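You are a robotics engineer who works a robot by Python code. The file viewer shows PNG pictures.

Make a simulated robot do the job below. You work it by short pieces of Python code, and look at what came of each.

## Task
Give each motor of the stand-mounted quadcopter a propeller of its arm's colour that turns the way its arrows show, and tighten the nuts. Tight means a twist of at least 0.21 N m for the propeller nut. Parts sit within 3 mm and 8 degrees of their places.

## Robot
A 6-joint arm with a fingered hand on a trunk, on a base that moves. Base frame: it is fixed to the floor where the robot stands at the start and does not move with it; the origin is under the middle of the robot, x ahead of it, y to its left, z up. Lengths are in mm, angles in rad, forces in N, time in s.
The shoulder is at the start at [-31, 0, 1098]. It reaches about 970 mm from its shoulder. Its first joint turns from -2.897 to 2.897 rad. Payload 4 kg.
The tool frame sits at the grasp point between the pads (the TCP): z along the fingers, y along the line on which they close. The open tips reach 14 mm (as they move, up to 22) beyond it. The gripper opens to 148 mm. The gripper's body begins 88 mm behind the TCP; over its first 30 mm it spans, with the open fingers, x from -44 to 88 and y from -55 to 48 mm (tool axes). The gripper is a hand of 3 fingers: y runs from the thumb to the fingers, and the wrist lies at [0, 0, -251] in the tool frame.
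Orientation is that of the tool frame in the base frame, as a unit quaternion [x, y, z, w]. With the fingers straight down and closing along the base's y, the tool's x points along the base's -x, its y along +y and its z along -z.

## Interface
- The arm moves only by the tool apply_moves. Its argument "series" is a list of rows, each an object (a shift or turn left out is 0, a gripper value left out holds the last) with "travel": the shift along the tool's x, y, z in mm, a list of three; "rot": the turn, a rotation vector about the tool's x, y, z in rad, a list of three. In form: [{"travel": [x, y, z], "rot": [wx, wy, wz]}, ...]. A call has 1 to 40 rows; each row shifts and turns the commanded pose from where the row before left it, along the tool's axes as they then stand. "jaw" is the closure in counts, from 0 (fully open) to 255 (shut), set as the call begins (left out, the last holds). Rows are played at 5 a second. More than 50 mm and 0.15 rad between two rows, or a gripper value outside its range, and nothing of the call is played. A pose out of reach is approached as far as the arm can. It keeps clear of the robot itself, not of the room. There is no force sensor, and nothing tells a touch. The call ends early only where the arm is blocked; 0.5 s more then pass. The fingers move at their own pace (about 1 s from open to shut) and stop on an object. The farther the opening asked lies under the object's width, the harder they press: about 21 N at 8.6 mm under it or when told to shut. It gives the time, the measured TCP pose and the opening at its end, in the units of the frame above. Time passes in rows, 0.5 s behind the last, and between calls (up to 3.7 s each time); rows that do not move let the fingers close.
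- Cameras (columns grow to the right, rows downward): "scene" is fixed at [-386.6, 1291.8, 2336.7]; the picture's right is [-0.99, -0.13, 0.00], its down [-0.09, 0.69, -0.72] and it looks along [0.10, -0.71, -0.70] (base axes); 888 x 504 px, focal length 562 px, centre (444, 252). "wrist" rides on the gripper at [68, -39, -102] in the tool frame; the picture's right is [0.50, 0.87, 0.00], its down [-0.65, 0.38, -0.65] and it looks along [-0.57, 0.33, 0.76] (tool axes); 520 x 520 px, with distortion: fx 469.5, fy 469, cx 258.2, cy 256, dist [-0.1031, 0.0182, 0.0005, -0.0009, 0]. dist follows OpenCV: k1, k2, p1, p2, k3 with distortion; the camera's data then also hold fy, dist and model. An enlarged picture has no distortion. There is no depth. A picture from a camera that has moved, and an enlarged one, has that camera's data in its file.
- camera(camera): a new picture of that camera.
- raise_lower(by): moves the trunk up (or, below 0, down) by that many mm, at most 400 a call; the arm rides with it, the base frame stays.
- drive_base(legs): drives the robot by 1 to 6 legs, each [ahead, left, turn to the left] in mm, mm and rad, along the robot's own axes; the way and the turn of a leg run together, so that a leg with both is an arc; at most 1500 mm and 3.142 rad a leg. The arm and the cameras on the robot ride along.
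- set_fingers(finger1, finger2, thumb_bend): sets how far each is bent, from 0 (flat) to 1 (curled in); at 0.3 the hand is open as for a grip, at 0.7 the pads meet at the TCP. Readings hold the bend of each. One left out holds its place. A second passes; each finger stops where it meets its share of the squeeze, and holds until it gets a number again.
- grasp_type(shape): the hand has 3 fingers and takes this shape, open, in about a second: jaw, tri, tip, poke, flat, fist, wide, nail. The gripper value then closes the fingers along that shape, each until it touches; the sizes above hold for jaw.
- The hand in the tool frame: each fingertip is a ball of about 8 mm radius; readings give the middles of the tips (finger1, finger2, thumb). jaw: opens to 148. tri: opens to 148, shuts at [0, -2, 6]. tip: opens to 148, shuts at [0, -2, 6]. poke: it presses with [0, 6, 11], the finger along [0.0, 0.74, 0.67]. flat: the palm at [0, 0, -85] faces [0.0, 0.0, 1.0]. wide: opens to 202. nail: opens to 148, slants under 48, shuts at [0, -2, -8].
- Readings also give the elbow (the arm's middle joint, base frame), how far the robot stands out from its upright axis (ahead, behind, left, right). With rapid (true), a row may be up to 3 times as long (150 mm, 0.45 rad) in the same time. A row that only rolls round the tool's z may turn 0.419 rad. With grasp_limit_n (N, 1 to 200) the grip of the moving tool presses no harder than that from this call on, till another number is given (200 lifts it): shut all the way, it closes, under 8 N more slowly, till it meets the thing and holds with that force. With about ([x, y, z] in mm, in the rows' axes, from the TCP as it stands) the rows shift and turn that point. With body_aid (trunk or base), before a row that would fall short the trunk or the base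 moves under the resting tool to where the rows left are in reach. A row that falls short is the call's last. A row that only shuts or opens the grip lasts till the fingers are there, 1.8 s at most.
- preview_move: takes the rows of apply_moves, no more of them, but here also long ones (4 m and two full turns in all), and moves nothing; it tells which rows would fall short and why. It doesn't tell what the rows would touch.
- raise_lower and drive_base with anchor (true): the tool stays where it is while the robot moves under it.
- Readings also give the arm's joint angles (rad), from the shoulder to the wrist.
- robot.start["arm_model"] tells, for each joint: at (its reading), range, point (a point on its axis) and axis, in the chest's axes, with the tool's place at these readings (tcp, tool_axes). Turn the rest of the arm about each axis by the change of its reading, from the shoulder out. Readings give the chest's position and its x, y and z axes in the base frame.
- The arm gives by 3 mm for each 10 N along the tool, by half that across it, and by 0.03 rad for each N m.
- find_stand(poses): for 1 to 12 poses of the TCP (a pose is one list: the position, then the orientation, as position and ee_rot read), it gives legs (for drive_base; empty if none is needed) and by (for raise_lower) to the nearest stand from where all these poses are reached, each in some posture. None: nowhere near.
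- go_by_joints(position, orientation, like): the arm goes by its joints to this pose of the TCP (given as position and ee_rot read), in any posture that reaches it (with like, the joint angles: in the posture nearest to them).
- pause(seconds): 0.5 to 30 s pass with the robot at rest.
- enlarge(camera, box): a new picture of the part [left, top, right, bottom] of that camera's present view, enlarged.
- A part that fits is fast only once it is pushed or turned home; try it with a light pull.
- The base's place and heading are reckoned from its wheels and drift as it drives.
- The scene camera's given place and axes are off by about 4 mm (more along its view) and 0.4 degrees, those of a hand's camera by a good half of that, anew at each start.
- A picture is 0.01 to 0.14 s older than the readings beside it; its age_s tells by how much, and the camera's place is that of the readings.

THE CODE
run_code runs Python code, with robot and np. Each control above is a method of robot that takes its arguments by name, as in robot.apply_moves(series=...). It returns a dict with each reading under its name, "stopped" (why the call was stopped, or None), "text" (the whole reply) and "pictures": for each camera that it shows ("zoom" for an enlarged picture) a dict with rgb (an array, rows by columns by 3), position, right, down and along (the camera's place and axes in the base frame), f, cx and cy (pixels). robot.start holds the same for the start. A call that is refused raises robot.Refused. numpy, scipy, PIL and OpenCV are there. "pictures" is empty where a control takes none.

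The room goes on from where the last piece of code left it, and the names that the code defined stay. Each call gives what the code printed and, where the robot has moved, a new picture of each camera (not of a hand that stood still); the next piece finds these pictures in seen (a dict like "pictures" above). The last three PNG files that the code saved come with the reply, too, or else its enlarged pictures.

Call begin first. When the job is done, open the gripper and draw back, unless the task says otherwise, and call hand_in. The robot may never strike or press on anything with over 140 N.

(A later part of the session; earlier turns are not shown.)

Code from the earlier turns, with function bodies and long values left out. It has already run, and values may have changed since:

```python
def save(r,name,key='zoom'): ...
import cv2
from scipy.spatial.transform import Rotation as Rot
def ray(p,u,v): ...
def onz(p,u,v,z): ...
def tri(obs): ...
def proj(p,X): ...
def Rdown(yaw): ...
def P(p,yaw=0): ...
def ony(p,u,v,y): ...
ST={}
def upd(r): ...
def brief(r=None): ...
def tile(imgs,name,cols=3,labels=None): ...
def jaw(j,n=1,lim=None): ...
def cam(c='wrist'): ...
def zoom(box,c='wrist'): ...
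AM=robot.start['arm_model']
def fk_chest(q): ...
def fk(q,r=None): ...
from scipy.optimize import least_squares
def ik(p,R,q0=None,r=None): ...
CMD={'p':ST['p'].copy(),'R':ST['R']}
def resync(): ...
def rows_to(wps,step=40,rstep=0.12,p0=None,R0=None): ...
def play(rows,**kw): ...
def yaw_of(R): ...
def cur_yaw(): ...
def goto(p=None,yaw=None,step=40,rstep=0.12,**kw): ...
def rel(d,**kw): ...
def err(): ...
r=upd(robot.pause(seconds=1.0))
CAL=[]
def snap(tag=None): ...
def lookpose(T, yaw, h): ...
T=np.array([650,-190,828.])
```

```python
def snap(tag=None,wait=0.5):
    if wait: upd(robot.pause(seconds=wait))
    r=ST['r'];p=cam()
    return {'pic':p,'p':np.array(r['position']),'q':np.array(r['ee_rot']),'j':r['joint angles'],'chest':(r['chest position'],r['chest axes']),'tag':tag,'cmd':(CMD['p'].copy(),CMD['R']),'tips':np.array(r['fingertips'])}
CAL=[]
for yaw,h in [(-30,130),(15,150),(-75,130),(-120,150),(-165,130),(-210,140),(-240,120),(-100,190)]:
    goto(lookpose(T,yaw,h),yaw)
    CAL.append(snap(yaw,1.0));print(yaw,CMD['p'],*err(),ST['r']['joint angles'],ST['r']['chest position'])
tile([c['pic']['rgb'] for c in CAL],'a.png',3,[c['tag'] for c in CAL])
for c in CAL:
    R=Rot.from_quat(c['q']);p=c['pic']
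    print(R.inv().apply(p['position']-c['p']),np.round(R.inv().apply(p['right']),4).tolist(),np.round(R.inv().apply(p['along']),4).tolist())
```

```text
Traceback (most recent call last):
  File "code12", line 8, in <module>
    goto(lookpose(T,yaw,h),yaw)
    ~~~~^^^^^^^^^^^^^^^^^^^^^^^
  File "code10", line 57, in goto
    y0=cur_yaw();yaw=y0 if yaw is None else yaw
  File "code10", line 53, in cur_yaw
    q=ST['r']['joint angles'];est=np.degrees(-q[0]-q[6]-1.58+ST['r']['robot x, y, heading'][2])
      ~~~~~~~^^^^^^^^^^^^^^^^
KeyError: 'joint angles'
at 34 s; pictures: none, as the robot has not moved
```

```python
upd(robot.pause(seconds=0.5))
CAL=[]
for yaw,h in [(-30,130),(15,150),(-75,130),(-120,150),(-165,130),(-210,140),(-240,120),(-100,190)]:
    goto(lookpose(T,yaw,h),yaw)
    CAL.append(snap(yaw,1.0));print(yaw,CMD['p'],*err(),ST['r']['joint angles'],ST['r']['chest position'])
tile([c['pic']['rgb'] for c in CAL],'a.png',3,[c['tag'] for c in CAL])
for c in CAL:
    R=Rot.from_quat(c['q']);p=c['pic']
    print(R.inv().apply(p['position']-c['p']),np.round(R.inv().apply(p['right']),4).tolist(),np.round(R.inv().apply(p['along']),4).tolist())
```

```text
-30 [ 556.32 -190.    958.  ] [-0.82 -0.1  -0.3 ] [-0.06 -0.22  0.09] [0.946, 0.236, 0.0, 2.08, 0.187, 0.74, -2.114] [266.1, 134.9, 1103.6]
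15 [ 573.29 -266.71  978.  ] [0.61 0.41 0.4 ] [-0.23 -0.03  0.06] [1.018, 0.365, 0.0, 1.808, 0.169, 0.888, -2.939] [266.1, 134.9, 1103.6]
-75 [ 583.76 -123.76  958.  ] [1.54 0.26 0.7 ] [-0.32 -0.04 -0.14] [0.777, 0.154, 0.0, 2.176, 0.161, 0.703, -1.14] [266.1, 134.9, 1103.6]
-120 [650.   -81.52 978.  ] [ 1.3   0.52 -0.5 ] [-0.31  0.08  0.26] [0.59, 0.162, 0.0, 2.063, 0.113, 0.789, -0.133] [266.1, 134.9, 1103.6]
-165 [ 716.24 -123.76  958.  ] [-0.94 -1.44  1.1 ] [-0.34 -0.04  0.06] [0.588, 0.358, 0.0, 1.812, 0.11, 0.843, 0.663] [266.1, 134.9, 1103.6]
-210 [ 751.08 -190.    968.  ] [0.42 1.1  1.3 ] [-0.22  0.06  0.09] [0.656, 0.501, 0.0, 1.531, 0.108, 0.986, 1.395] [266.1, 134.9, 1103.6]
-240 [ 724.72 -233.14  948.  ] [ 0.28 -0.66  1.6 ] [-0.1   0.06 -0.  ] [0.747, 0.553, 0.0, 1.518, 0.127, 0.962, 1.817] [266.1, 134.9, 1103.6]
-100 [ 602.77  -60.25 1018.  ] [0.03 0.45 1.1 ] [ 0.06 -0.25 -0.3 ] [0.628, -0.023, 0.0, 2.18, 0.126, 0.86, -0.513] [266.1, 134.9, 1103.6]
[  66.84  -38.45 -101.5 ] [0.4976, 0.8674, 0.0015] [-0.5662, 0.3235, 0.7581]
[  68.06  -40.71 -101.  ] [0.4994, 0.8663, 0.0015] [-0.5677, 0.3259, 0.7559]
[  67.05  -38.1  -100.45] [0.5011, 0.8654, 0.0015] [-0.566, 0.3266, 0.7568]
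[ 66.86 -39.52 -99.82] [0.5011, 0.8654, -0.0017] [-0.5656, 0.3289, 0.7563]
[ 68.76 -40.12 -99.59] [0.4991, 0.8666, 0.0007] [-0.5656, 0.3252, 0.7579]
[  68.61  -38.55 -100.38] [0.5007, 0.8656, -0.0002] [-0.5666, 0.3279, 0.7559]
[ 68.51 -39.32 -98.7 ] [0.4995, 0.8662, 0.0025] [-0.5671, 0.3248, 0.7569]
[ 68.94 -39.54 -98.94] [0.4997, 0.8662, -0.0013] [-0.5651, 0.3271, 0.7574]
at 59 s; pictures: scene, wrist, a.png
```

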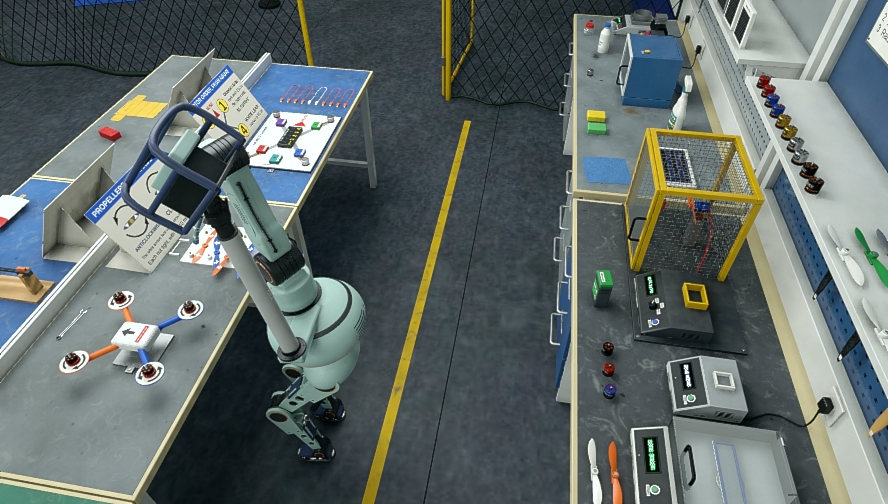

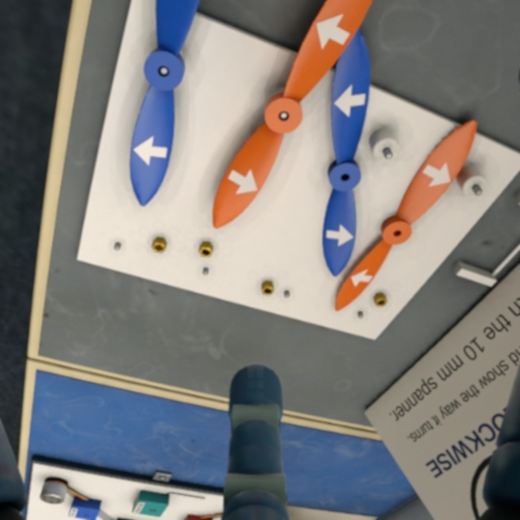

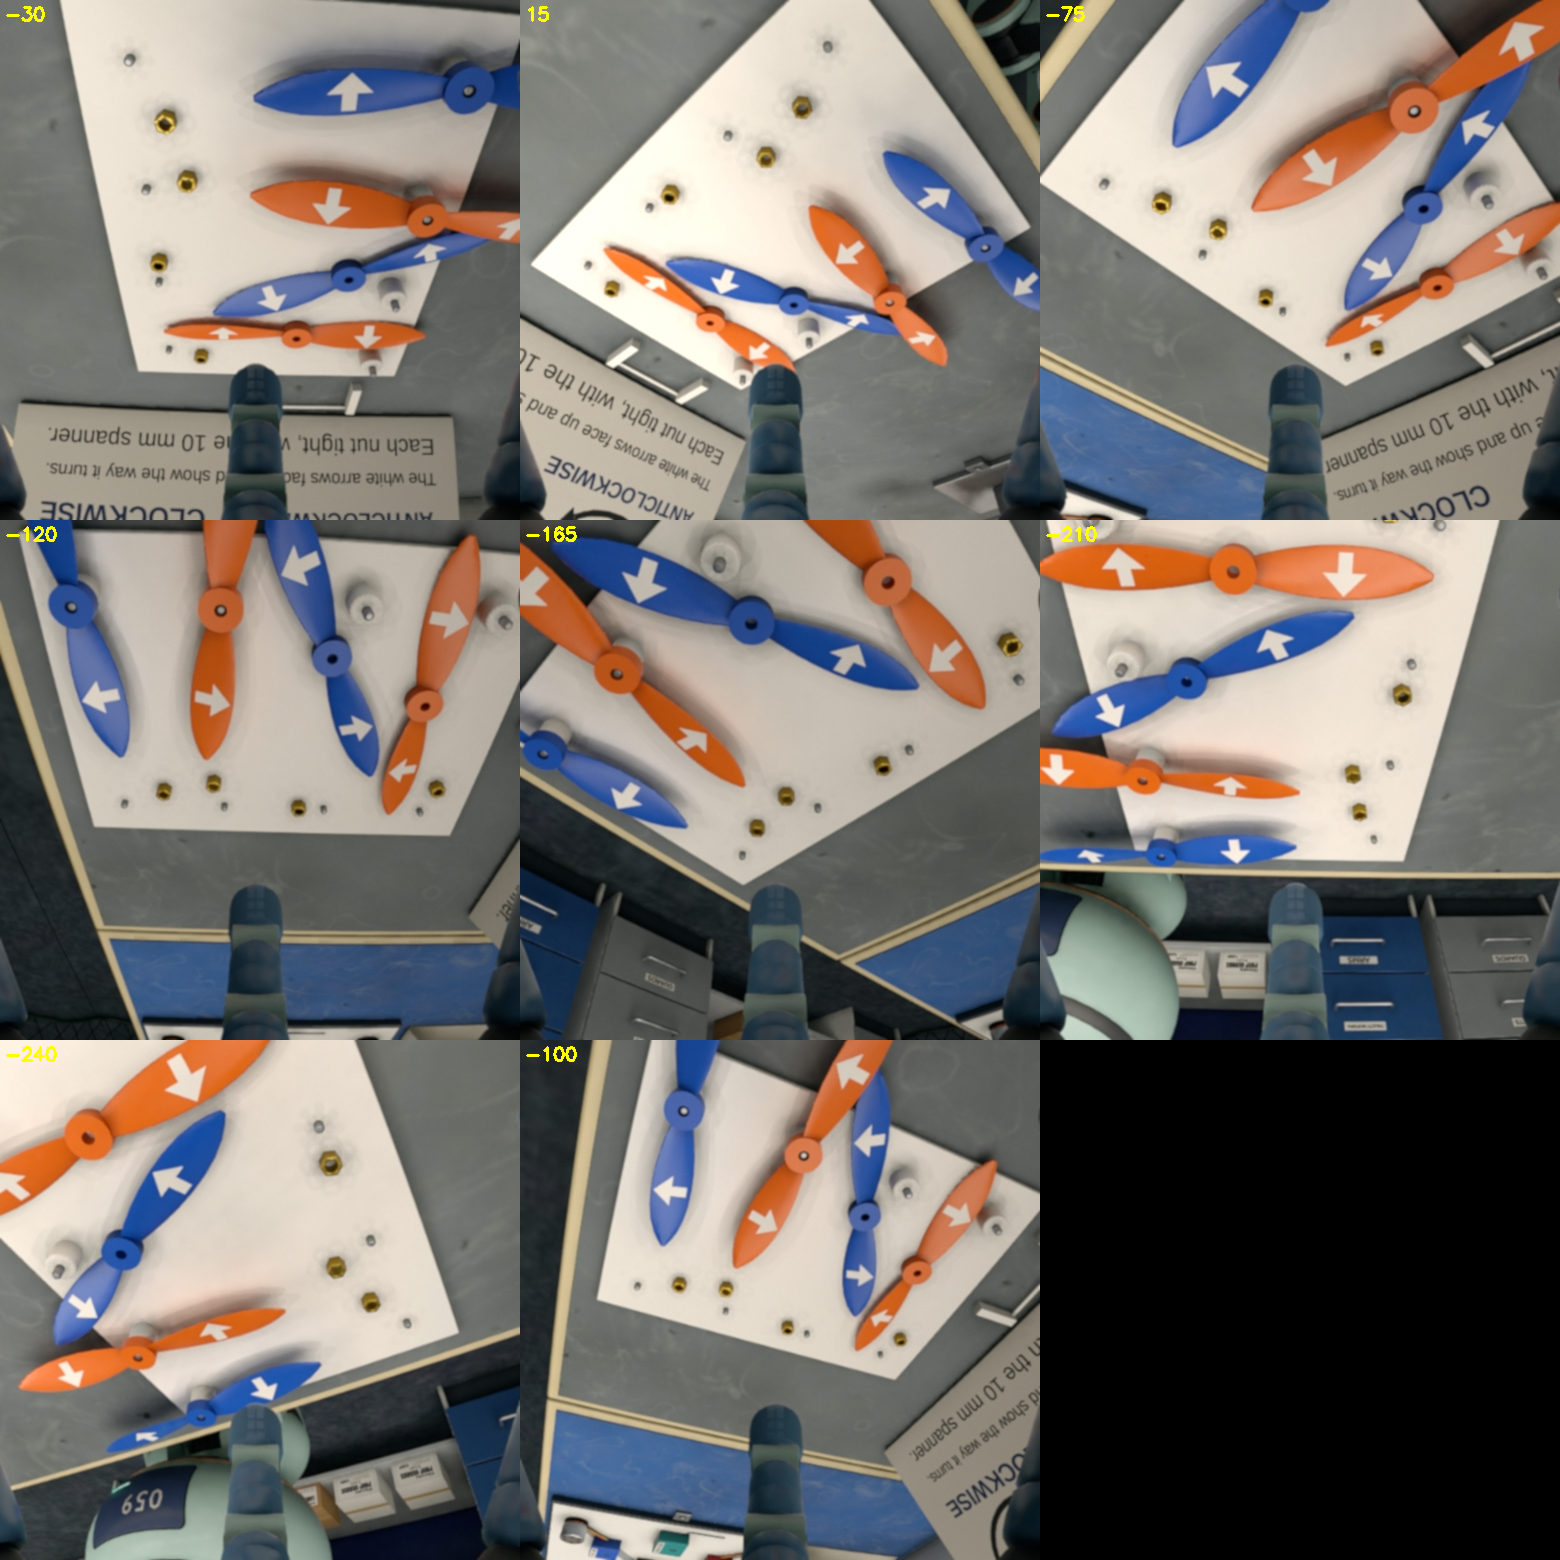

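```python
def camR(p): 
    M=np.array([p['right'],p['down'],p['along']]).T
    return Rot.from_matrix(M)
for c in CAL:
    pc,R=c['cmd'];p=c['pic'];pf,Rf=fk(c['j']);Rf=Rot.from_matrix(Rf)
    print('cmd',R.inv().apply(p['position']-pc),np.round(R.inv().apply(p['right']),4).tolist(),np.round(R.inv().apply(p['along']),4).tolist(),' fk',Rf.inv().apply(p['position']-pf),np.round(Rf.inv().apply(p['along']),4).tolist(), pf-pc)
from scipy import ndimage as ndi
def hsv(p): return cv2.cvtColor(np.array(p['rgb']).astype(np.uint8),cv2.COLOR_RGB2HSV).astype(int)
def nutblobs(p,minA=40):
    h=hsv(p);m=(h[...,0]>=16)&(h[...,0]<=32)&(h[...,1]>120)
    m=ndi.binary_closing(m,iterations=2);m=ndi.binary_fill_holes(m)
    L,n=ndi.label(m);out=[]
    for i in range(1,n+1):
        ys,xs=np.nonzero(L==i)
        if len(xs)>=minA and xs.min()>0 and ys.min()>0 and xs.max()<m.shape[1]-1 and ys.max()<m.shape[0]-1: out.append((xs.mean(),ys.mean(),len(xs)))
    return out
def arrowblobs(p):
    h=hsv(p);rgb=np.array(p['rgb']).astype(float)
    col=(h[...,1]>85)&(((h[...,0]<14))|((h[...,0]>105)&(h[...,0]<125)))&(h[...,2]>70)
    f=ndi.binary_fill_holes(col)&~col
    L,n=ndi.label(f);out=[]
    for i in range(1,n+1):
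        ys,xs=np.nonzero(L==i)
        if len(xs)>=70 and h[ys,xs,2].mean()>170: out.append((xs.mean(),ys.mean(),len(xs)))
    return out
for c in CAL:
    print(c['tag'],[onz(c['pic'],u,v,828)[:2].round(1).tolist() for u,v,a in nutblobs(c['pic'])])
    print('   ',[onz(c['pic'],u,v,838)[:2].round(1).tolist() for u,v,a in arrowblobs(c['pic'])])
```

```text
cmd [  67.83  -39.16 -100.9 ] [0.499, 0.8666, 0.0025] [-0.5686, 0.3252, 0.7556]  fk [  68.16  -39.47 -100.28] [-0.5663, 0.3257, 0.7571] [ 0.66 -0.12  0.8 ]
cmd [  67.28  -40.15 -101.6 ] [0.5004, 0.8658, 0.0047] [-0.5669, 0.3235, 0.7575]  fk [ 68.22 -39.83 -99.95] [-0.566, 0.3281, 0.7562] [ 1.28 -0.61  1.49]
cmd [  67.56  -36.31 -100.8 ] [0.499, 0.8666, 0.0049] [-0.571, 0.3247, 0.7539]  fk [ 66.87 -37.63 -99.71] [-0.5654, 0.3278, 0.7567] [0.9  0.22 1.43]
cmd [ 68.32 -39.1  -98.9 ] [0.5049, 0.8632, -0.0002] [-0.5682, 0.3326, 0.7527]  fk [ 67.8  -39.47 -98.64] [-0.5654, 0.3287, 0.7566] [ 0.81 -0.31  0.72]
cmd [  67.52  -39.63 -100.4 ] [0.5, 0.866, -0.0041] [-0.5659, 0.3303, 0.7555]  fk [ 68.53 -38.4  -99.34] [-0.566, 0.3256, 0.7574] [-1.13  0.34  1.29]
cmd [  68.26  -40.22 -101.6 ] [0.5021, 0.8648, -0.0041] [-0.5652, 0.3318, 0.7552]  fk [ 68.43 -39.   -99.12] [-0.568, 0.3272, 0.7551] [0.47 0.46 2.47]
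cmd [  69.12  -39.4  -100.3 ] [0.4995, 0.8662, 0.0005] [-0.5663, 0.3261, 0.7569]  fk [ 68.9  -39.57 -98.16] [-0.5652, 0.3256, 0.758] [-0.17 -0.18  2.27]
cmd [  69.42  -39.63 -100.  ] [0.4951, 0.8688, -0.0057] [-0.5655, 0.3273, 0.7571]  fk [ 68.51 -39.75 -98.78] [-0.5662, 0.3264, 0.7569] [0.43 0.96 1.2 ]
-30 [[584.4, -239.5], [621.3, -231.7], [683.6, -256.7], [784.3, -237.0]]
    [[564.1, -146.2], [631.6, -149.0], [748.3, -110.2]]
15 [[585.6, -239.1], [622.5, -231.2], [684.9, -256.2], [786.3, -236.9]]
    [[563.9, -142.3], [631.1, -144.9], [646.0, -31.8], [752.3, -114.3]]
-75 [[584.6, -239.0], [621.4, -230.8], [683.7, -255.1], [784.1, -235.3]]
    [[644.9, -38.8], [562.5, -150.3], [630.2, -152.6], [750.4, -104.3]]
-120 [[619.5, -227.6], [782.3, -232.1], [582.9, -235.4], [681.7, -251.8]]
    [[671.0, -73.6], [753.5, -99.8], [557.1, -149.4], [624.0, -151.9], [712.3, -171.5], [748.5, -206.0]]
-165 [[784.8, -231.8], [683.9, -250.7], [621.7, -226.1], [585.0, -233.8], [285.9, -465.0]]
    [[677.7, -74.5], [755.1, -207.0], [718.9, -172.5], [621.7, -148.5]]
-210 [[685.1, -252.6], [622.8, -227.6], [586.1, -235.5]]
    [[763.3, -105.8], [758.5, -212.8], [721.9, -178.0], [680.6, -79.2], [635.4, -31.4]]
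-240 [[687.2, -253.5], [625.6, -229.0], [589.3, -236.7], [487.4, -37.6], [335.0, -92.4]]
    [[759.0, -217.0], [722.9, -182.6], [682.6, -85.0], [639.3, -30.7]]
-100 [[582.5, -235.0], [619.2, -227.1], [681.1, -251.4], [781.5, -231.9]]
    [[640.7, -38.8], [559.3, -148.6], [751.4, -99.5], [626.0, -151.0], [746.6, -206.2]]
at 59 s; pictures: none, as the robot has not moved
```

```python
def gray(p): return np.array(p['rgb']).astype(float).mean(2)
def arrow_at(p,uv,rad=30):
    rgb=np.array(p['rgb']).astype(float);mn=rgb.min(2);mx=rgb.max(2);sat=(mx-mn)/np.maximum(mx,1)
    m=(sat<0.33)&(mx>170);m=ndi.binary_opening(m)
    L,n=ndi.label(m);best=None
    for i in range(1,n+1):
        ys,xs=np.nonzero(L==i)
        if 60<len(xs)<1300 and xs.min()>0 and ys.min()>0 and xs.max()<519 and ys.max()<519:
            d=np.hypot(xs.mean()-uv[0],ys.mean()-uv[1])
            if d<rad and(best is None or d<best[0]): best=(d,xs.mean(),ys.mean())
    return None if best is None else np.array(best[1:])
def corner_at(p,uv):
    g=gray(p).astype(np.float32)
    c=np.array([[uv]],np.float32)
    cv2.cornerSubPix(g,c,(7,7),(-1,-1),(cv2.TERM_CRITERIA_EPS+cv2.TERM_CRITERIA_MAX_ITER,50,0.01))
    return c[0,0].astype(float)
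PT={'nD':[585,-236,828],'nC':[622,-229,828],'nB':[684,-254,828],'nA':[784,-234,828],
    'a1':[561,-141,849],'a2':[628,-143,849],'a3':[638,-50,849],'a4':[716,-178,830],'a5':[676,-80,830],'a6':[754,-212,830],'a7':[757,-108,830]}
OBS=[]
for i,c in enumerate(CAL):
    p=c['pic'];nb=nutblobs(p)
    for k,X in PT.items():
        uv=proj(p,X)
        if k[0]=='n':
            d=[np.hypot(u-uv[0],v-uv[1]) for u,v,a in nb]
            if d and min(d)<20: OBS.append((i,k,np.array(nb[int(np.argmin(d))][:2])))
        else:
            a=arrow_at(p,uv,22)
            if a is not None: OBS.append((i,k,a))
man={'c2':[(0,138,371),(1,11,265),(3,450,315),(2,306,385),(7,375,339)],'c1':[(3,94,306),(4,224,364),(5,364,341),(6,458,291),(7,77,259),(2,1,178)],'c4':[(1,511,226)],'c3':[(0,395,376)]}
PT['c2']=[811,-289,824];PT['c1']=[522,-279,824]
for k in('c1','c2'):
    for i,u,v in man[k]:
        if u>9: OBS.append((i,k,corner_at(CAL[i]['pic'],(u,v))))
print(len(OBS))
KEYS=list(PT)
def mkpic(p,pos,R):
    M=R.as_matrix();q=dict(p);q['position']=pos;q['right'],q['down'],q['along']=M[:,0],M[:,1],M[:,2];return q
def ba_free():
    n=len(CAL)
    def f(x):
        X=x[:3*len(KEYS)].reshape(-1,3);D=x[3*len(KEYS):3*len(KEYS)+6*n].reshape(n,6);H=x[-6:]
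        ps=[]
        for c,d in zip(CAL,D):
            R=camR(c['pic']);ps.append(mkpic(c['pic'],c['pic']['position']+R.apply(H[:3])+d[:3],Rot.from_rotvec(d[3:]/1000)*R*Rot.from_rotvec(H[3:]/1000)))
        res=[(proj(ps[i],X[KEYS.index(k)])-uv)/0.4 for i,k,uv in OBS]
        return np.r_[np.ravel(res),(D/np.array([.5,.5,.5,1,1,1])).ravel(),H[:3]/3,H[3:]/5]
    x0=np.r_[np.ravel([PT[k] for k in KEYS]),np.zeros(6*n+6)].astype(float)
    s=least_squares(f,x0,loss='soft_l1');x=s.x
    return x[:3*len(KEYS)].reshape(-1,3),x[3*len(KEYS):-6].reshape(n,6),x[-6:],s
X,D,H,s=ba_free()
print(dict(zip(KEYS,X.round(2).tolist())));print(D);print(H);print(np.std(s.fun[:2*len(OBS)])*.4, np.abs(s.fun[:2*len(OBS)]).max()*.4)
```

```text
82
{'nD': [585.18, -237.23, 828.91], 'nC': [621.96, -229.41, 828.92], 'nB': [684.23, -254.19, 828.85], 'nA': [785.39, -234.88, 828.77], 'a1': [562.21, -146.1, 846.45], 'a2': [627.26, -148.55, 846.43], 'a3': [641.57, -39.16, 846.62], 'a4': [717.29, -179.49, 830.38], 'a5': [674.59, -77.53, 830.34], 'a6': [754.91, -215.41, 830.43], 'a7': [759.96, -104.95, 830.35], 'c2': [812.86, -291.65, 824.51], 'c1': [522.1, -280.39, 824.43]}
[[ 0.06  0.01 -0.63  0.23  0.26  0.09]
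 [ 0.17 -0.18 -0.39 -0.79  0.06  0.17]
 [-1.34  0.52 -0.37  0.48  0.23 -0.99]
 [ 0.43  0.21  0.48 -0.22 -0.54 -0.67]
 [-0.01 -0.33  0.27 -0.3  -0.    0.84]
 [ 0.1   0.11 -0.47  0.23 -0.65  0.14]
 [-0.25  0.14  0.83  0.35  1.43 -0.08]
 [ 0.05 -0.55  0.44 -0.97  0.21  0.33]]
[ 1.14  0.38  0.22 -4.28  2.71  2.19]
0.12444407090788397 0.5260548420784232
at 59 s; pictures: none, as the robot has not moved
```

```python
Rtc0=Rot.from_matrix(np.array([[0.5,0.866,0],[-0.655,0.378,-0.654],[-0.566,0.327,0.7568]]).T);ptc0=np.array([68.,-39.3,-100.])
def src(c,name):
    if name=='cmd': return c['cmd']
    if name=='read': return c['p'],Rot.from_quat(c['q'])
    if name=='fk':
        p,R=fk(c['j'],{'chest position':c['chest'][0],'chest axes':c['chest'][1]});return p,Rot.from_matrix(R)
    if name=='pic':
        R=camR(c['pic'])*Rtc0.inv();return c['pic']['position']-R.apply(ptc0),R
def ba(name,sp=1.0,sr=3.0):
    n=len(CAL);S=[src(c,name) for c in CAL]
    def f(x):
        X=x[:3*len(KEYS)].reshape(-1,3);D=x[3*len(KEYS):3*len(KEYS)+6*n].reshape(n,6);H=x[-6:]
        ps=[]
        for c,(p,R),d in zip(CAL,S,D):
            R2=Rot.from_rotvec(d[3:]/1000)*R;p2=p+d[:3]
            ps.append(mkpic(c['pic'],p2+R2.apply(ptc0+H[:3]),R2*Rot.from_rotvec(H[3:]/1000)*Rtc0))
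        res=[(proj(ps[i],X[KEYS.index(k)])-uv)/0.2 for i,k,uv in OBS]
        return np.r_[np.ravel(res),(D/np.array([sp]*3+[sr]*3)).ravel(),H[:3]/3,H[3:]/6]
    x0=np.r_[np.ravel([PT[k] for k in KEYS]),np.zeros(6*n+6)].astype(float)
    s=least_squares(f,x0);x=s.x
    D=x[3*len(KEYS):-6].reshape(n,6)
    print(name,'H',x[-6:],'rms',D.std(0),'nutz',x[2],'trayz',x[3*12+2]);print(D)
    return x
XS={n:ba(n) for n in['cmd','read','fk','pic']}
```

```text
cmd H [-0.97  1.65  0.03 -5.79 -2.92 -0.56] rms [0.6  0.46 0.32 2.88 1.71 2.73] nutz 830.0324119771373 trayz 825.5214024573586
[[-0.36 -0.07 -0.54  1.63 -0.68 -0.83]
 [ 0.63 -0.73  0.03 -4.16 -0.93  1.  ]
 [ 0.59  0.41  0.19 -1.56  1.03 -2.31]
 [ 0.83 -0.05 -0.45 -2.09  1.04  3.84]
 [-1.09 -0.37  0.32 -0.89 -1.67  1.18]
 [-0.25  0.36  0.42 -0.76  0.74  2.63]
 [-0.16 -0.35  0.09  2.99  3.47 -0.  ]
 [-0.18  0.79 -0.04  5.43 -2.18 -5.43]]
read H [-0.48  1.08  0.11 -4.74 -2.02 -0.86] rms [0.41 0.61 0.39 1.21 1.36 0.95] nutz 829.6543096747812 trayz 825.1697956530388
[[ 0.81  0.19  0.3   0.68  0.59 -2.06]
 [ 0.19 -0.86  0.56 -1.99 -1.85  0.31]
 [-0.39  0.3  -0.    0.32  0.06  0.16]
 [ 0.06 -0.5   0.45 -1.27 -1.43 -0.49]
 [ 0.13  0.9  -0.25  0.5  -1.39  0.52]
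 [-0.52 -0.8  -0.   -0.83 -0.1   1.48]
 [-0.43  0.19 -0.59  1.88  2.64  0.31]
 [ 0.15  0.58 -0.46  1.09  0.39 -0.04]]
fk H [-0.17  1.41 -0.03 -5.47 -1.96 -0.26] rms [0.32 0.25 0.27 0.88 1.16 1.01] nutz 830.6844976645486 trayz 826.2100496889233
[[-0.32 -0.07  0.08  0.97 -0.48 -1.13]
 [ 0.06  0.02  0.28 -1.45 -0.13  1.51]
 [ 0.27  0.08  0.05  0.25 -0.12  0.83]
 [ 0.35  0.27  0.01 -0.71 -1.21 -0.9 ]
 [ 0.13 -0.57  0.32 -0.83 -2.09 -1.12]
 [-0.49  0.25 -0.35  1.23  0.39  0.83]
 [ 0.35  0.1  -0.52  0.54  1.46  0.77]
 [-0.36 -0.07  0.13 -0.35  1.56 -0.79]]
pic H [ 0.19  0.94 -0.01 -5.54 -2.22 -0.91] rms [0.57 0.35 0.56 1.08 1.62 1.01] nutz 828.9098153878101 trayz 824.4115726763979
[[ 0.15 -0.03 -0.89  0.98 -0.67  0.28]
 [ 0.33  0.01 -0.33 -2.44  0.2   0.74]
 [-1.34  0.55 -0.48  0.52 -0.52 -1.52]
 [ 0.74  0.25  0.55 -0.49 -0.08 -1.69]
 [-0.08 -0.38  0.35 -0.71 -1.26  1.45]
 [ 0.05  0.06 -0.44  0.47 -1.81  0.28]
 [-0.18  0.19  0.56  0.91  3.73  0.42]
 [ 0.33 -0.64  0.68 -0.82  1.17  0.2 ]]
at 59 s; pictures: none, as the robot has not moved
```

```python
HE_p=ptc0+np.array([-0.2,1.3,0]);HE_R=Rot.from_rotvec(np.array([-5.3,-2.0,-0.55])/1000)*Rtc0
FKOFF=np.array([0.3,0,1.3])
def est(c):
    S={n:src(c,n) for n in('fk','read','pic')}
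    p=0.6*(S['fk'][0]-FKOFF)+0.22*S['read'][0]+0.18*(S['pic'][0]+np.array([0,0,0.6]))
    R=Rot.concatenate([S[n][1] for n in('fk','read','pic')]).mean(weights=[.45,.3,.25])
    return p,R
def fix(c,pic=None):
    p,R=c['est'];return mkpic(pic or c['pic'],p+R.apply(HE_p),R*HE_R)
def snap(tag=None,wait=0.5,box=None):
    if wait: upd(robot.pause(seconds=wait))
    r=ST['r'];p=cam()
    c={'pic':p,'p':np.array(r['position']),'q':np.array(r['ee_rot']),'j':r['joint angles'],'chest':(r['chest position'],r['chest axes']),'tag':tag,'cmd':(CMD['p'].copy(),CMD['R']),'tips':np.array(r['fingertips'])}
    c['est']=est(c);c['w']=fix(c)
    if box is not None: c['z']=fix(c,zoom(box))
    return c
def zoom_at(c,X,half=45):
    u,v=proj(c['w'],X);u=np.clip(u,half,520-half);v=np.clip(v,half,520-half)
    return fix(c,zoom([u-half,v-half,u+half,v+half]))
for c in CAL: c['est']=est(c);c['w']=fix(c)
for k in KEYS:
    print(k,*tri([(CAL[i]['w'],*uv) for i,kk,uv in OBS if kk==k]))
MOT={'Bn':np.array([614,211,942.]),'On':np.array([865,203,942.]),'Of':np.array([874,453,942.]),'Bf':np.array([623,461,942.])}
goto([620,100,1040],-30)
MV={}
for k in['Bn']:
    MV[k]=[]
    for yaw in[60,-30,-120]:
        yy=min(yaw,50)
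        goto(MOT[k]+[0,0,35]-30*np.array([np.cos(np.radians(yy+30)),np.sin(np.radians(yy+30)),0]),yy)
        c=snap(k,0.8);c['z']=zoom_at(c,MOT[k]-[0,0,10],55);MV[k].append(c);print(c['j'],c['est'][0]-CMD['p'])
tile([c['w']['rgb'] for c in MV['Bn']]+[c['z']['rgb'] for c in MV['Bn']],'a.png',3)
```

```text
nD [ 584.98 -236.73  829.57] [0.1  0.4  0.37 0.36 0.33 0.18 0.31 0.41]
nC [ 621.61 -228.93  829.55] [0.15 0.42 0.26 0.36 0.36 0.16 0.4  0.44]
nB [ 683.69 -253.6   829.43] [0.17 0.39 0.3  0.4  0.36 0.33 0.23 0.48]
nA [ 784.29 -234.09  829.53] [0.1  0.21 0.37 0.36 0.21 0.47]
a1 [ 562.06 -145.97  847.  ] [0.14 0.28 0.31 0.18 0.2  0.15 0.3  0.37]
a2 [ 626.82 -148.32  847.11] [0.23 0.26 0.34 0.26 0.17 0.48]
a3 [641.04 -39.07 846.85] [0.36 0.12 0.34]
a4 [ 716.65 -179.2   830.89] [0.12 0.37 0.3  0.3  0.09 0.11 0.47]
a5 [674.08 -77.57 830.86] [0.17 0.41 0.58 0.35 0.19 0.4  0.33]
a6 [ 754.15 -215.02  830.77] [0.44 0.42 0.16 0.12 0.67]
a7 [ 759.17 -104.82  830.97] [0.16 0.21 0.4  0.51 0.28 0.35]
c2 [ 811.61 -290.59  825.39] [0.19 0.52 0.56 0.47 0.49]
c1 [ 522.09 -279.85  825.06] [0.18 0.43 0.22 0.44 0.51]
[-0.143, -0.073, 0.0, 2.368, -0.04, 0.695, -2.258] [ 1.38 -1.46 -1.06]
[-0.271, -0.112, 0.0, 2.423, -0.073, 0.684, -0.712] [ 0.87  0.61 -1.61]
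[-0.332, -0.028, 0.0, 2.316, -0.086, 0.707, 0.929] [ 1.   -1.04 -0.61]
at 73 s; pictures: scene, wrist, a.png
```

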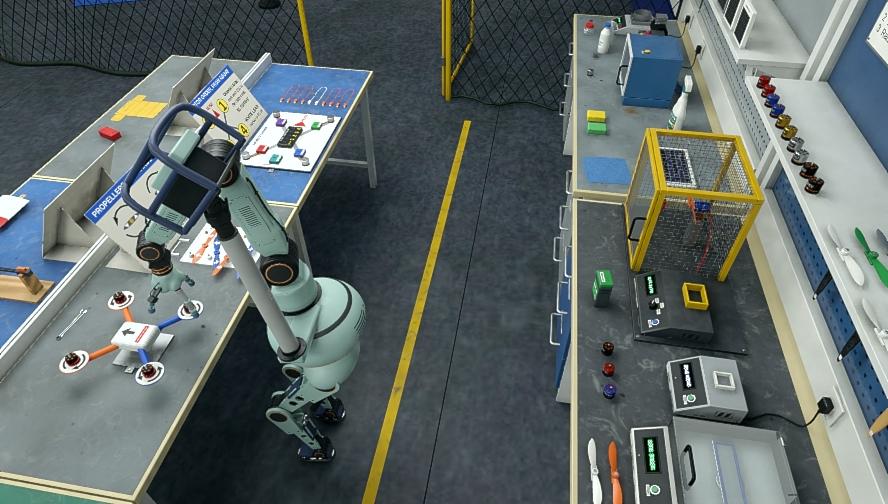

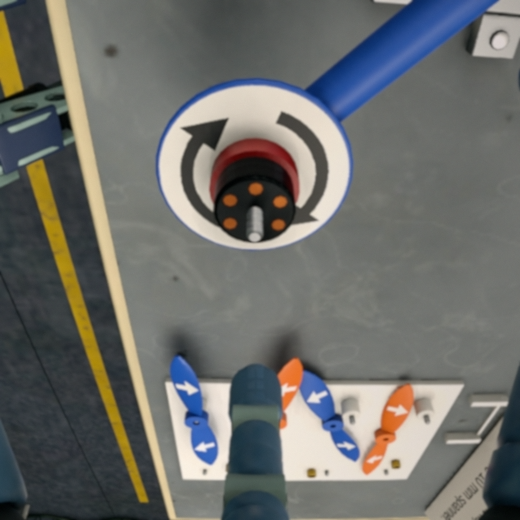

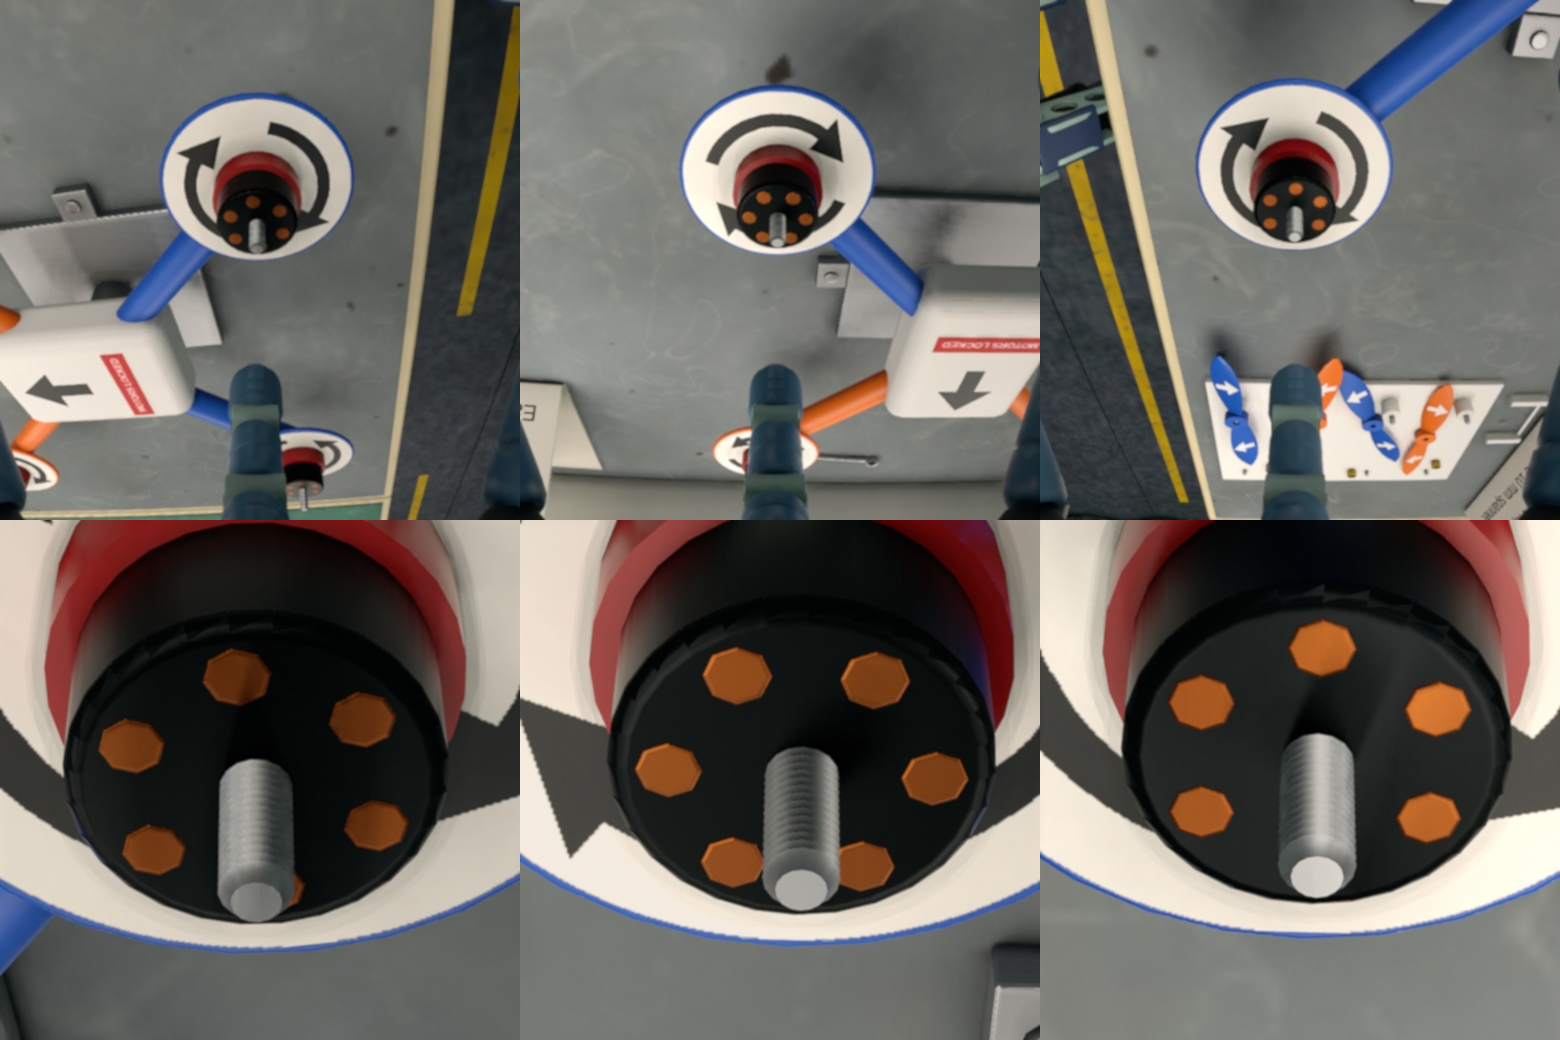

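```python
V=MV['Bn']
top,e=tri([(V[0]['z'],257,382),(V[1]['z'],281,370),(V[2]['z'],277,357)]);print('top',top,e)
def dots(p):
    h=hsv(p);m=(h[...,0]>=7)&(h[...,0]<=18)&(h[...,1]>150)&(h[...,2]>80)
    m=ndi.binary_opening(m,iterations=2);L,n=ndi.label(m);out=[]
    for i in range(1,n+1):
        ys,xs=np.nonzero(L==i);out.append((xs.mean(),ys.mean(),len(xs)))
    return out
def face_fit(V,X0):
    D=[]
    for c in V:
        d=dots(c['z']);mx=np.median([a for _,_,a in d]);D.append([(u,v) for u,v,a in d if 0.8*mx<a<1.5*mx])
    def f(x):
        ang=x[4]+np.arange(6)*np.pi/3;Pp=x[:3]+x[3]*np.c_[np.cos(ang),np.sin(ang),0*ang];res=[]
        for c,d in zip(V,D):
            uv=proj(c['z'],Pp)
            for q in d:
                j=np.argmin(np.linalg.norm(uv-q,axis=1));res+=list(uv[j]-q)
        return np.array(res)
    best=min([least_squares(f,np.r_[X0,11,a],loss='soft_l1',f_scale=5) for a in(0,.35,.7)],key=lambda s:s.cost)
    return best.x,np.sqrt(np.mean(best.fun**2))
print(face_fit(V,top-[0,0,16]))
c=V[1];d=np.linalg.norm(top-c['z']['position']);print('shaft dia',(839-764)*d/c['z']['f'],'tip flat',(828-775)*d/c['z']['f'],'motor dia',(997-609)*(d+12)/c['z']['f'])
off=top-MOT['Bn']
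for k,yaws in[('On',[-120,-30,40]),('Of',[40,-30,-120]),('Bf',[-120,-30,50])]:
    MV[k]=[];MOT[k]=MOT[k]+off
    for yy in yaws:
        goto(MOT[k]+[0,0,35]-30*np.array([np.cos(np.radians(yy+30)),np.sin(np.radians(yy+30)),0]),yy)
        c=snap(k,0.8);c['z']=zoom_at(c,MOT[k]-[0,0,10],55);MV[k].append(c);print(k,c['j'],c['est'][0]-CMD['p'])
MOT['Bn']=top
tile([c['z']['rgb'] for k in('On','Of','Bf') for c in MV[k]],'a.png',3)
tile([MV[k][1]['w']['rgb'] for k in('On','Of','Bf')],'b.png',3,['On','Of','Bf'])
```

```text
top [614.9  212.53 945.38] [0.23 0.43 0.62]
(array([614.99, 212.58, 930.45,  10.92,   1.53]), np.float64(4.1763550846175885))
shaft dia 5.740811904513102 tip flat 4.056840412522591 motor dia 31.80974102028462
On [-0.171, 0.506, 0.0, 1.433, -0.037, 1.047, 0.721] [-0.63  0.37  0.52]
On [-0.124, 0.422, 0.0, 1.58, -0.031, 0.984, -0.89] [ 0.54 -0.11  1.19]
On [-0.066, 0.464, 0.0, 1.504, -0.019, 1.019, -2.175] [ 0.49 -0.34  1.11]
Of [-0.48, 0.709, 0.0, 1.082, -0.08, 1.218, -1.747] [ 2.85 -0.13  0.67]
Of [-0.536, 0.691, 0.0, 1.127, -0.093, 1.19, -0.469] [ 1.77 -1.32 -0.28]
Of [-0.55, 0.852, 0.0, 0.819, -0.086, 1.342, 1.105] [ 1.76 -1.01 -0.4 ]
Bf [-0.853, 0.342, 0.0, 1.812, -0.152, 0.895, 1.484] [ 1.23  0.4  -1.46]
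Bf [-0.859, 0.246, 0.0, 1.969, -0.164, 0.833, -0.07] [ 1.76 -1.04 -1.43]
Bf [-0.766, 0.229, 0.0, 1.977, -0.147, 0.827, -1.567] [ 2.66 -0.45 -0.71]
at 103 s; pictures: scene, wrist, a.png, b.png
```

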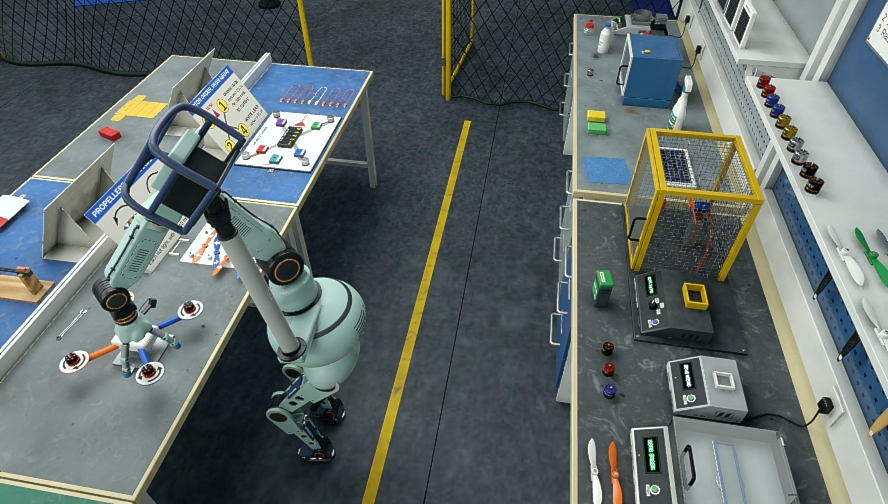

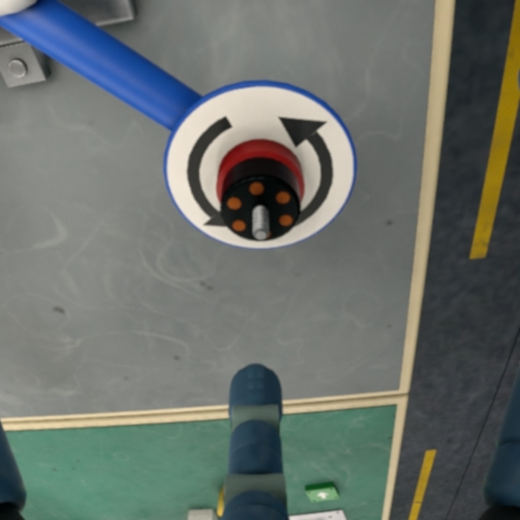

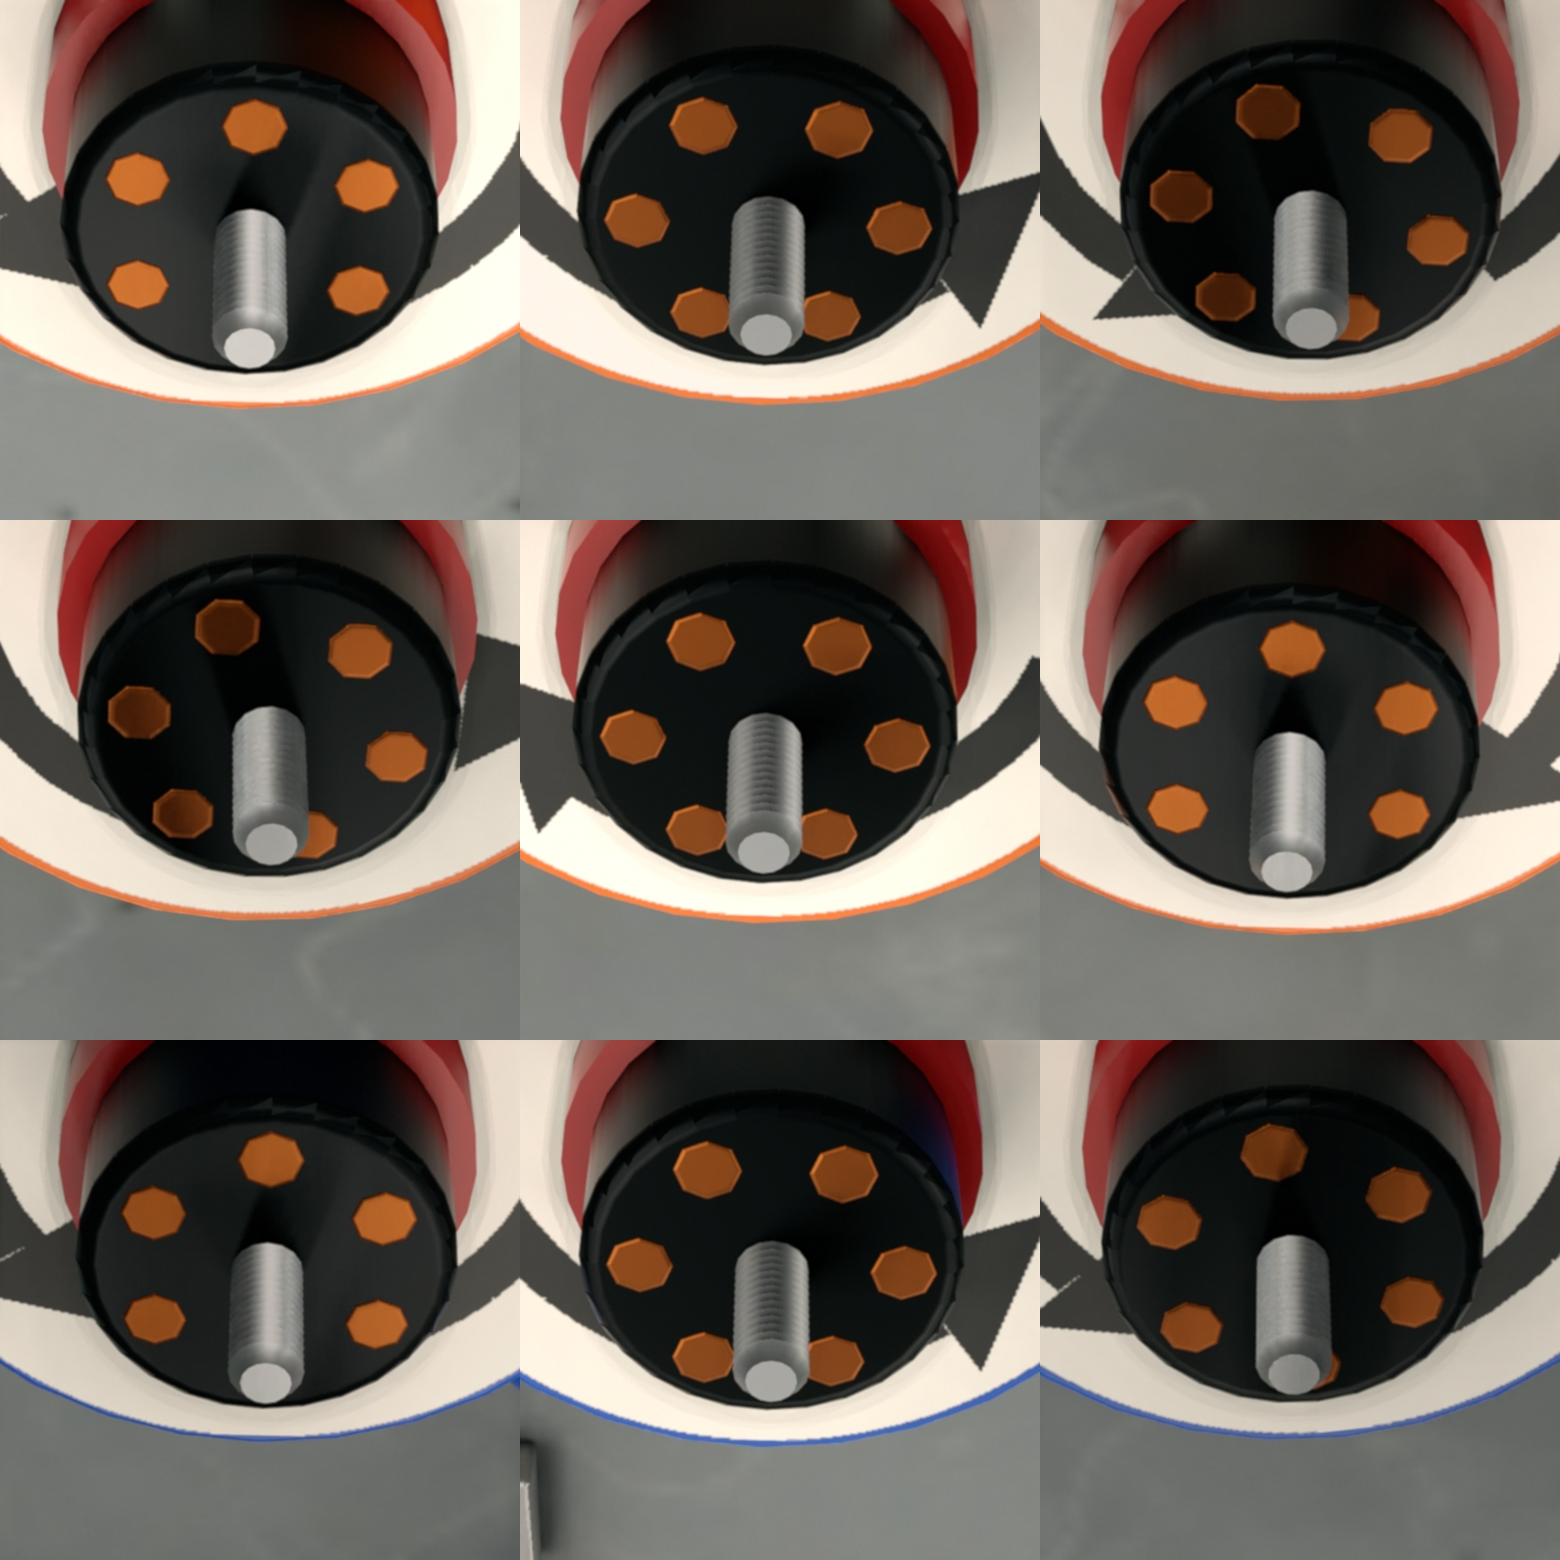

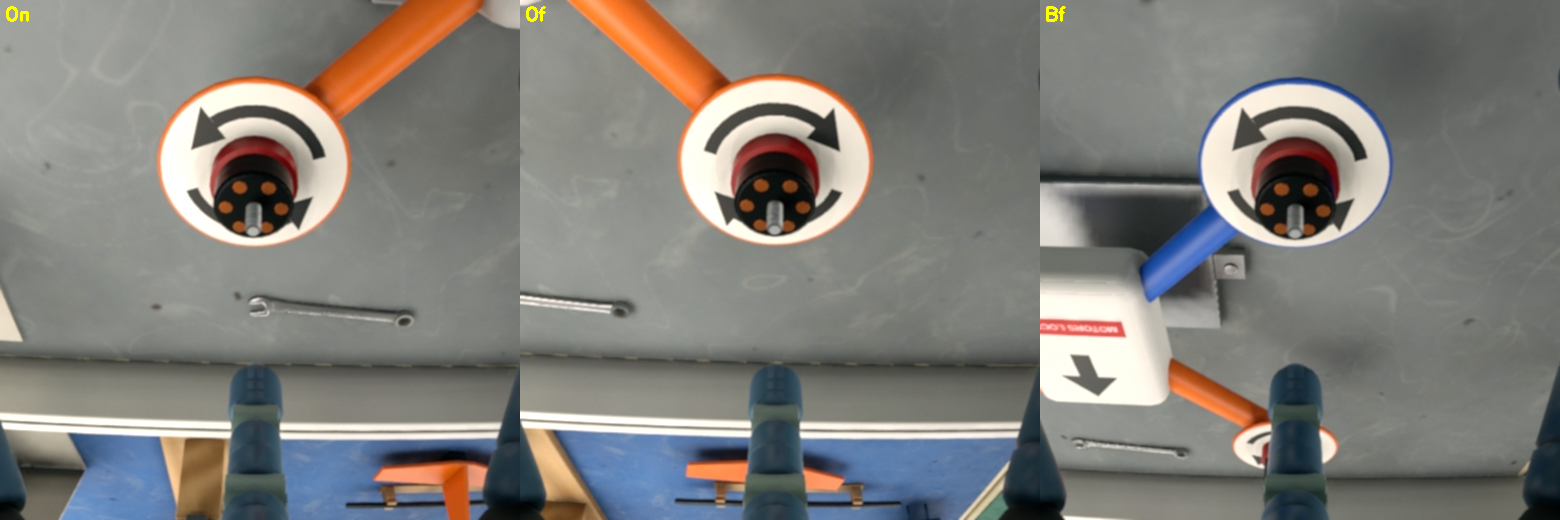

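```python
px={'On':[(249,348),(246,334),(270,328)],'Of':[(271,324),(244,332),(247,351)],'Bf':[(265,342),(250,341),(253,334)]}
for k in px:
    t,e=tri([(c['z'],*uv) for c,uv in zip(MV[k],px[k])]);ff=face_fit(MV[k],t-[0,0,15]);print(k,t,e,ff);MOT[k]=t
goto([620,300,1040],-30);goto([600,-100,1000],-60)
PV={}
B2=np.array([559,-92,850.])
def orbit(X,yaws,h=35,back=30,half=55,dz=0,**kw):
    V=[]
    for yy in yaws:
        goto(X+[0,0,h]-back*np.array([np.cos(np.radians(yy+30)),np.sin(np.radians(yy+30)),0]),yy)
        c=snap(None,0.8);c['z']=zoom_at(c,X+[0,0,dz],half);V.append(c)
    return V
PV['B2']=orbit(B2,[-30,-120,-210],h=40)
nC=np.array([621.6,-228.9,830.5])
goto([620,-150,920],-210)
PV['nC']=orbit(nC,[-210,-120,-30],h=55,back=35,half=44)
tile([c['z']['rgb'] for k in('B2','nC') for c in PV[k]],'a.png',3)
```

```text
On [864.96 203.73 945.98] [0.06 0.11 0.14] (array([865.2 , 201.22, 927.43,  23.62,  17.18]), np.float64(19.40454315244651))
Of [873.85 453.4  945.57] [0.27 0.19 0.18] (array([874.24, 458.08, 937.25,  10.79,   0.47]), np.float64(28.876329632371018))
Bf [624.23 461.91 945.21] [0.08 0.21 0.18] (array([624.27, 461.91, 930.36,  10.9 ,   0.49]), np.float64(1.602409681022883))
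at 129 s; pictures: scene, wrist, a.png
```

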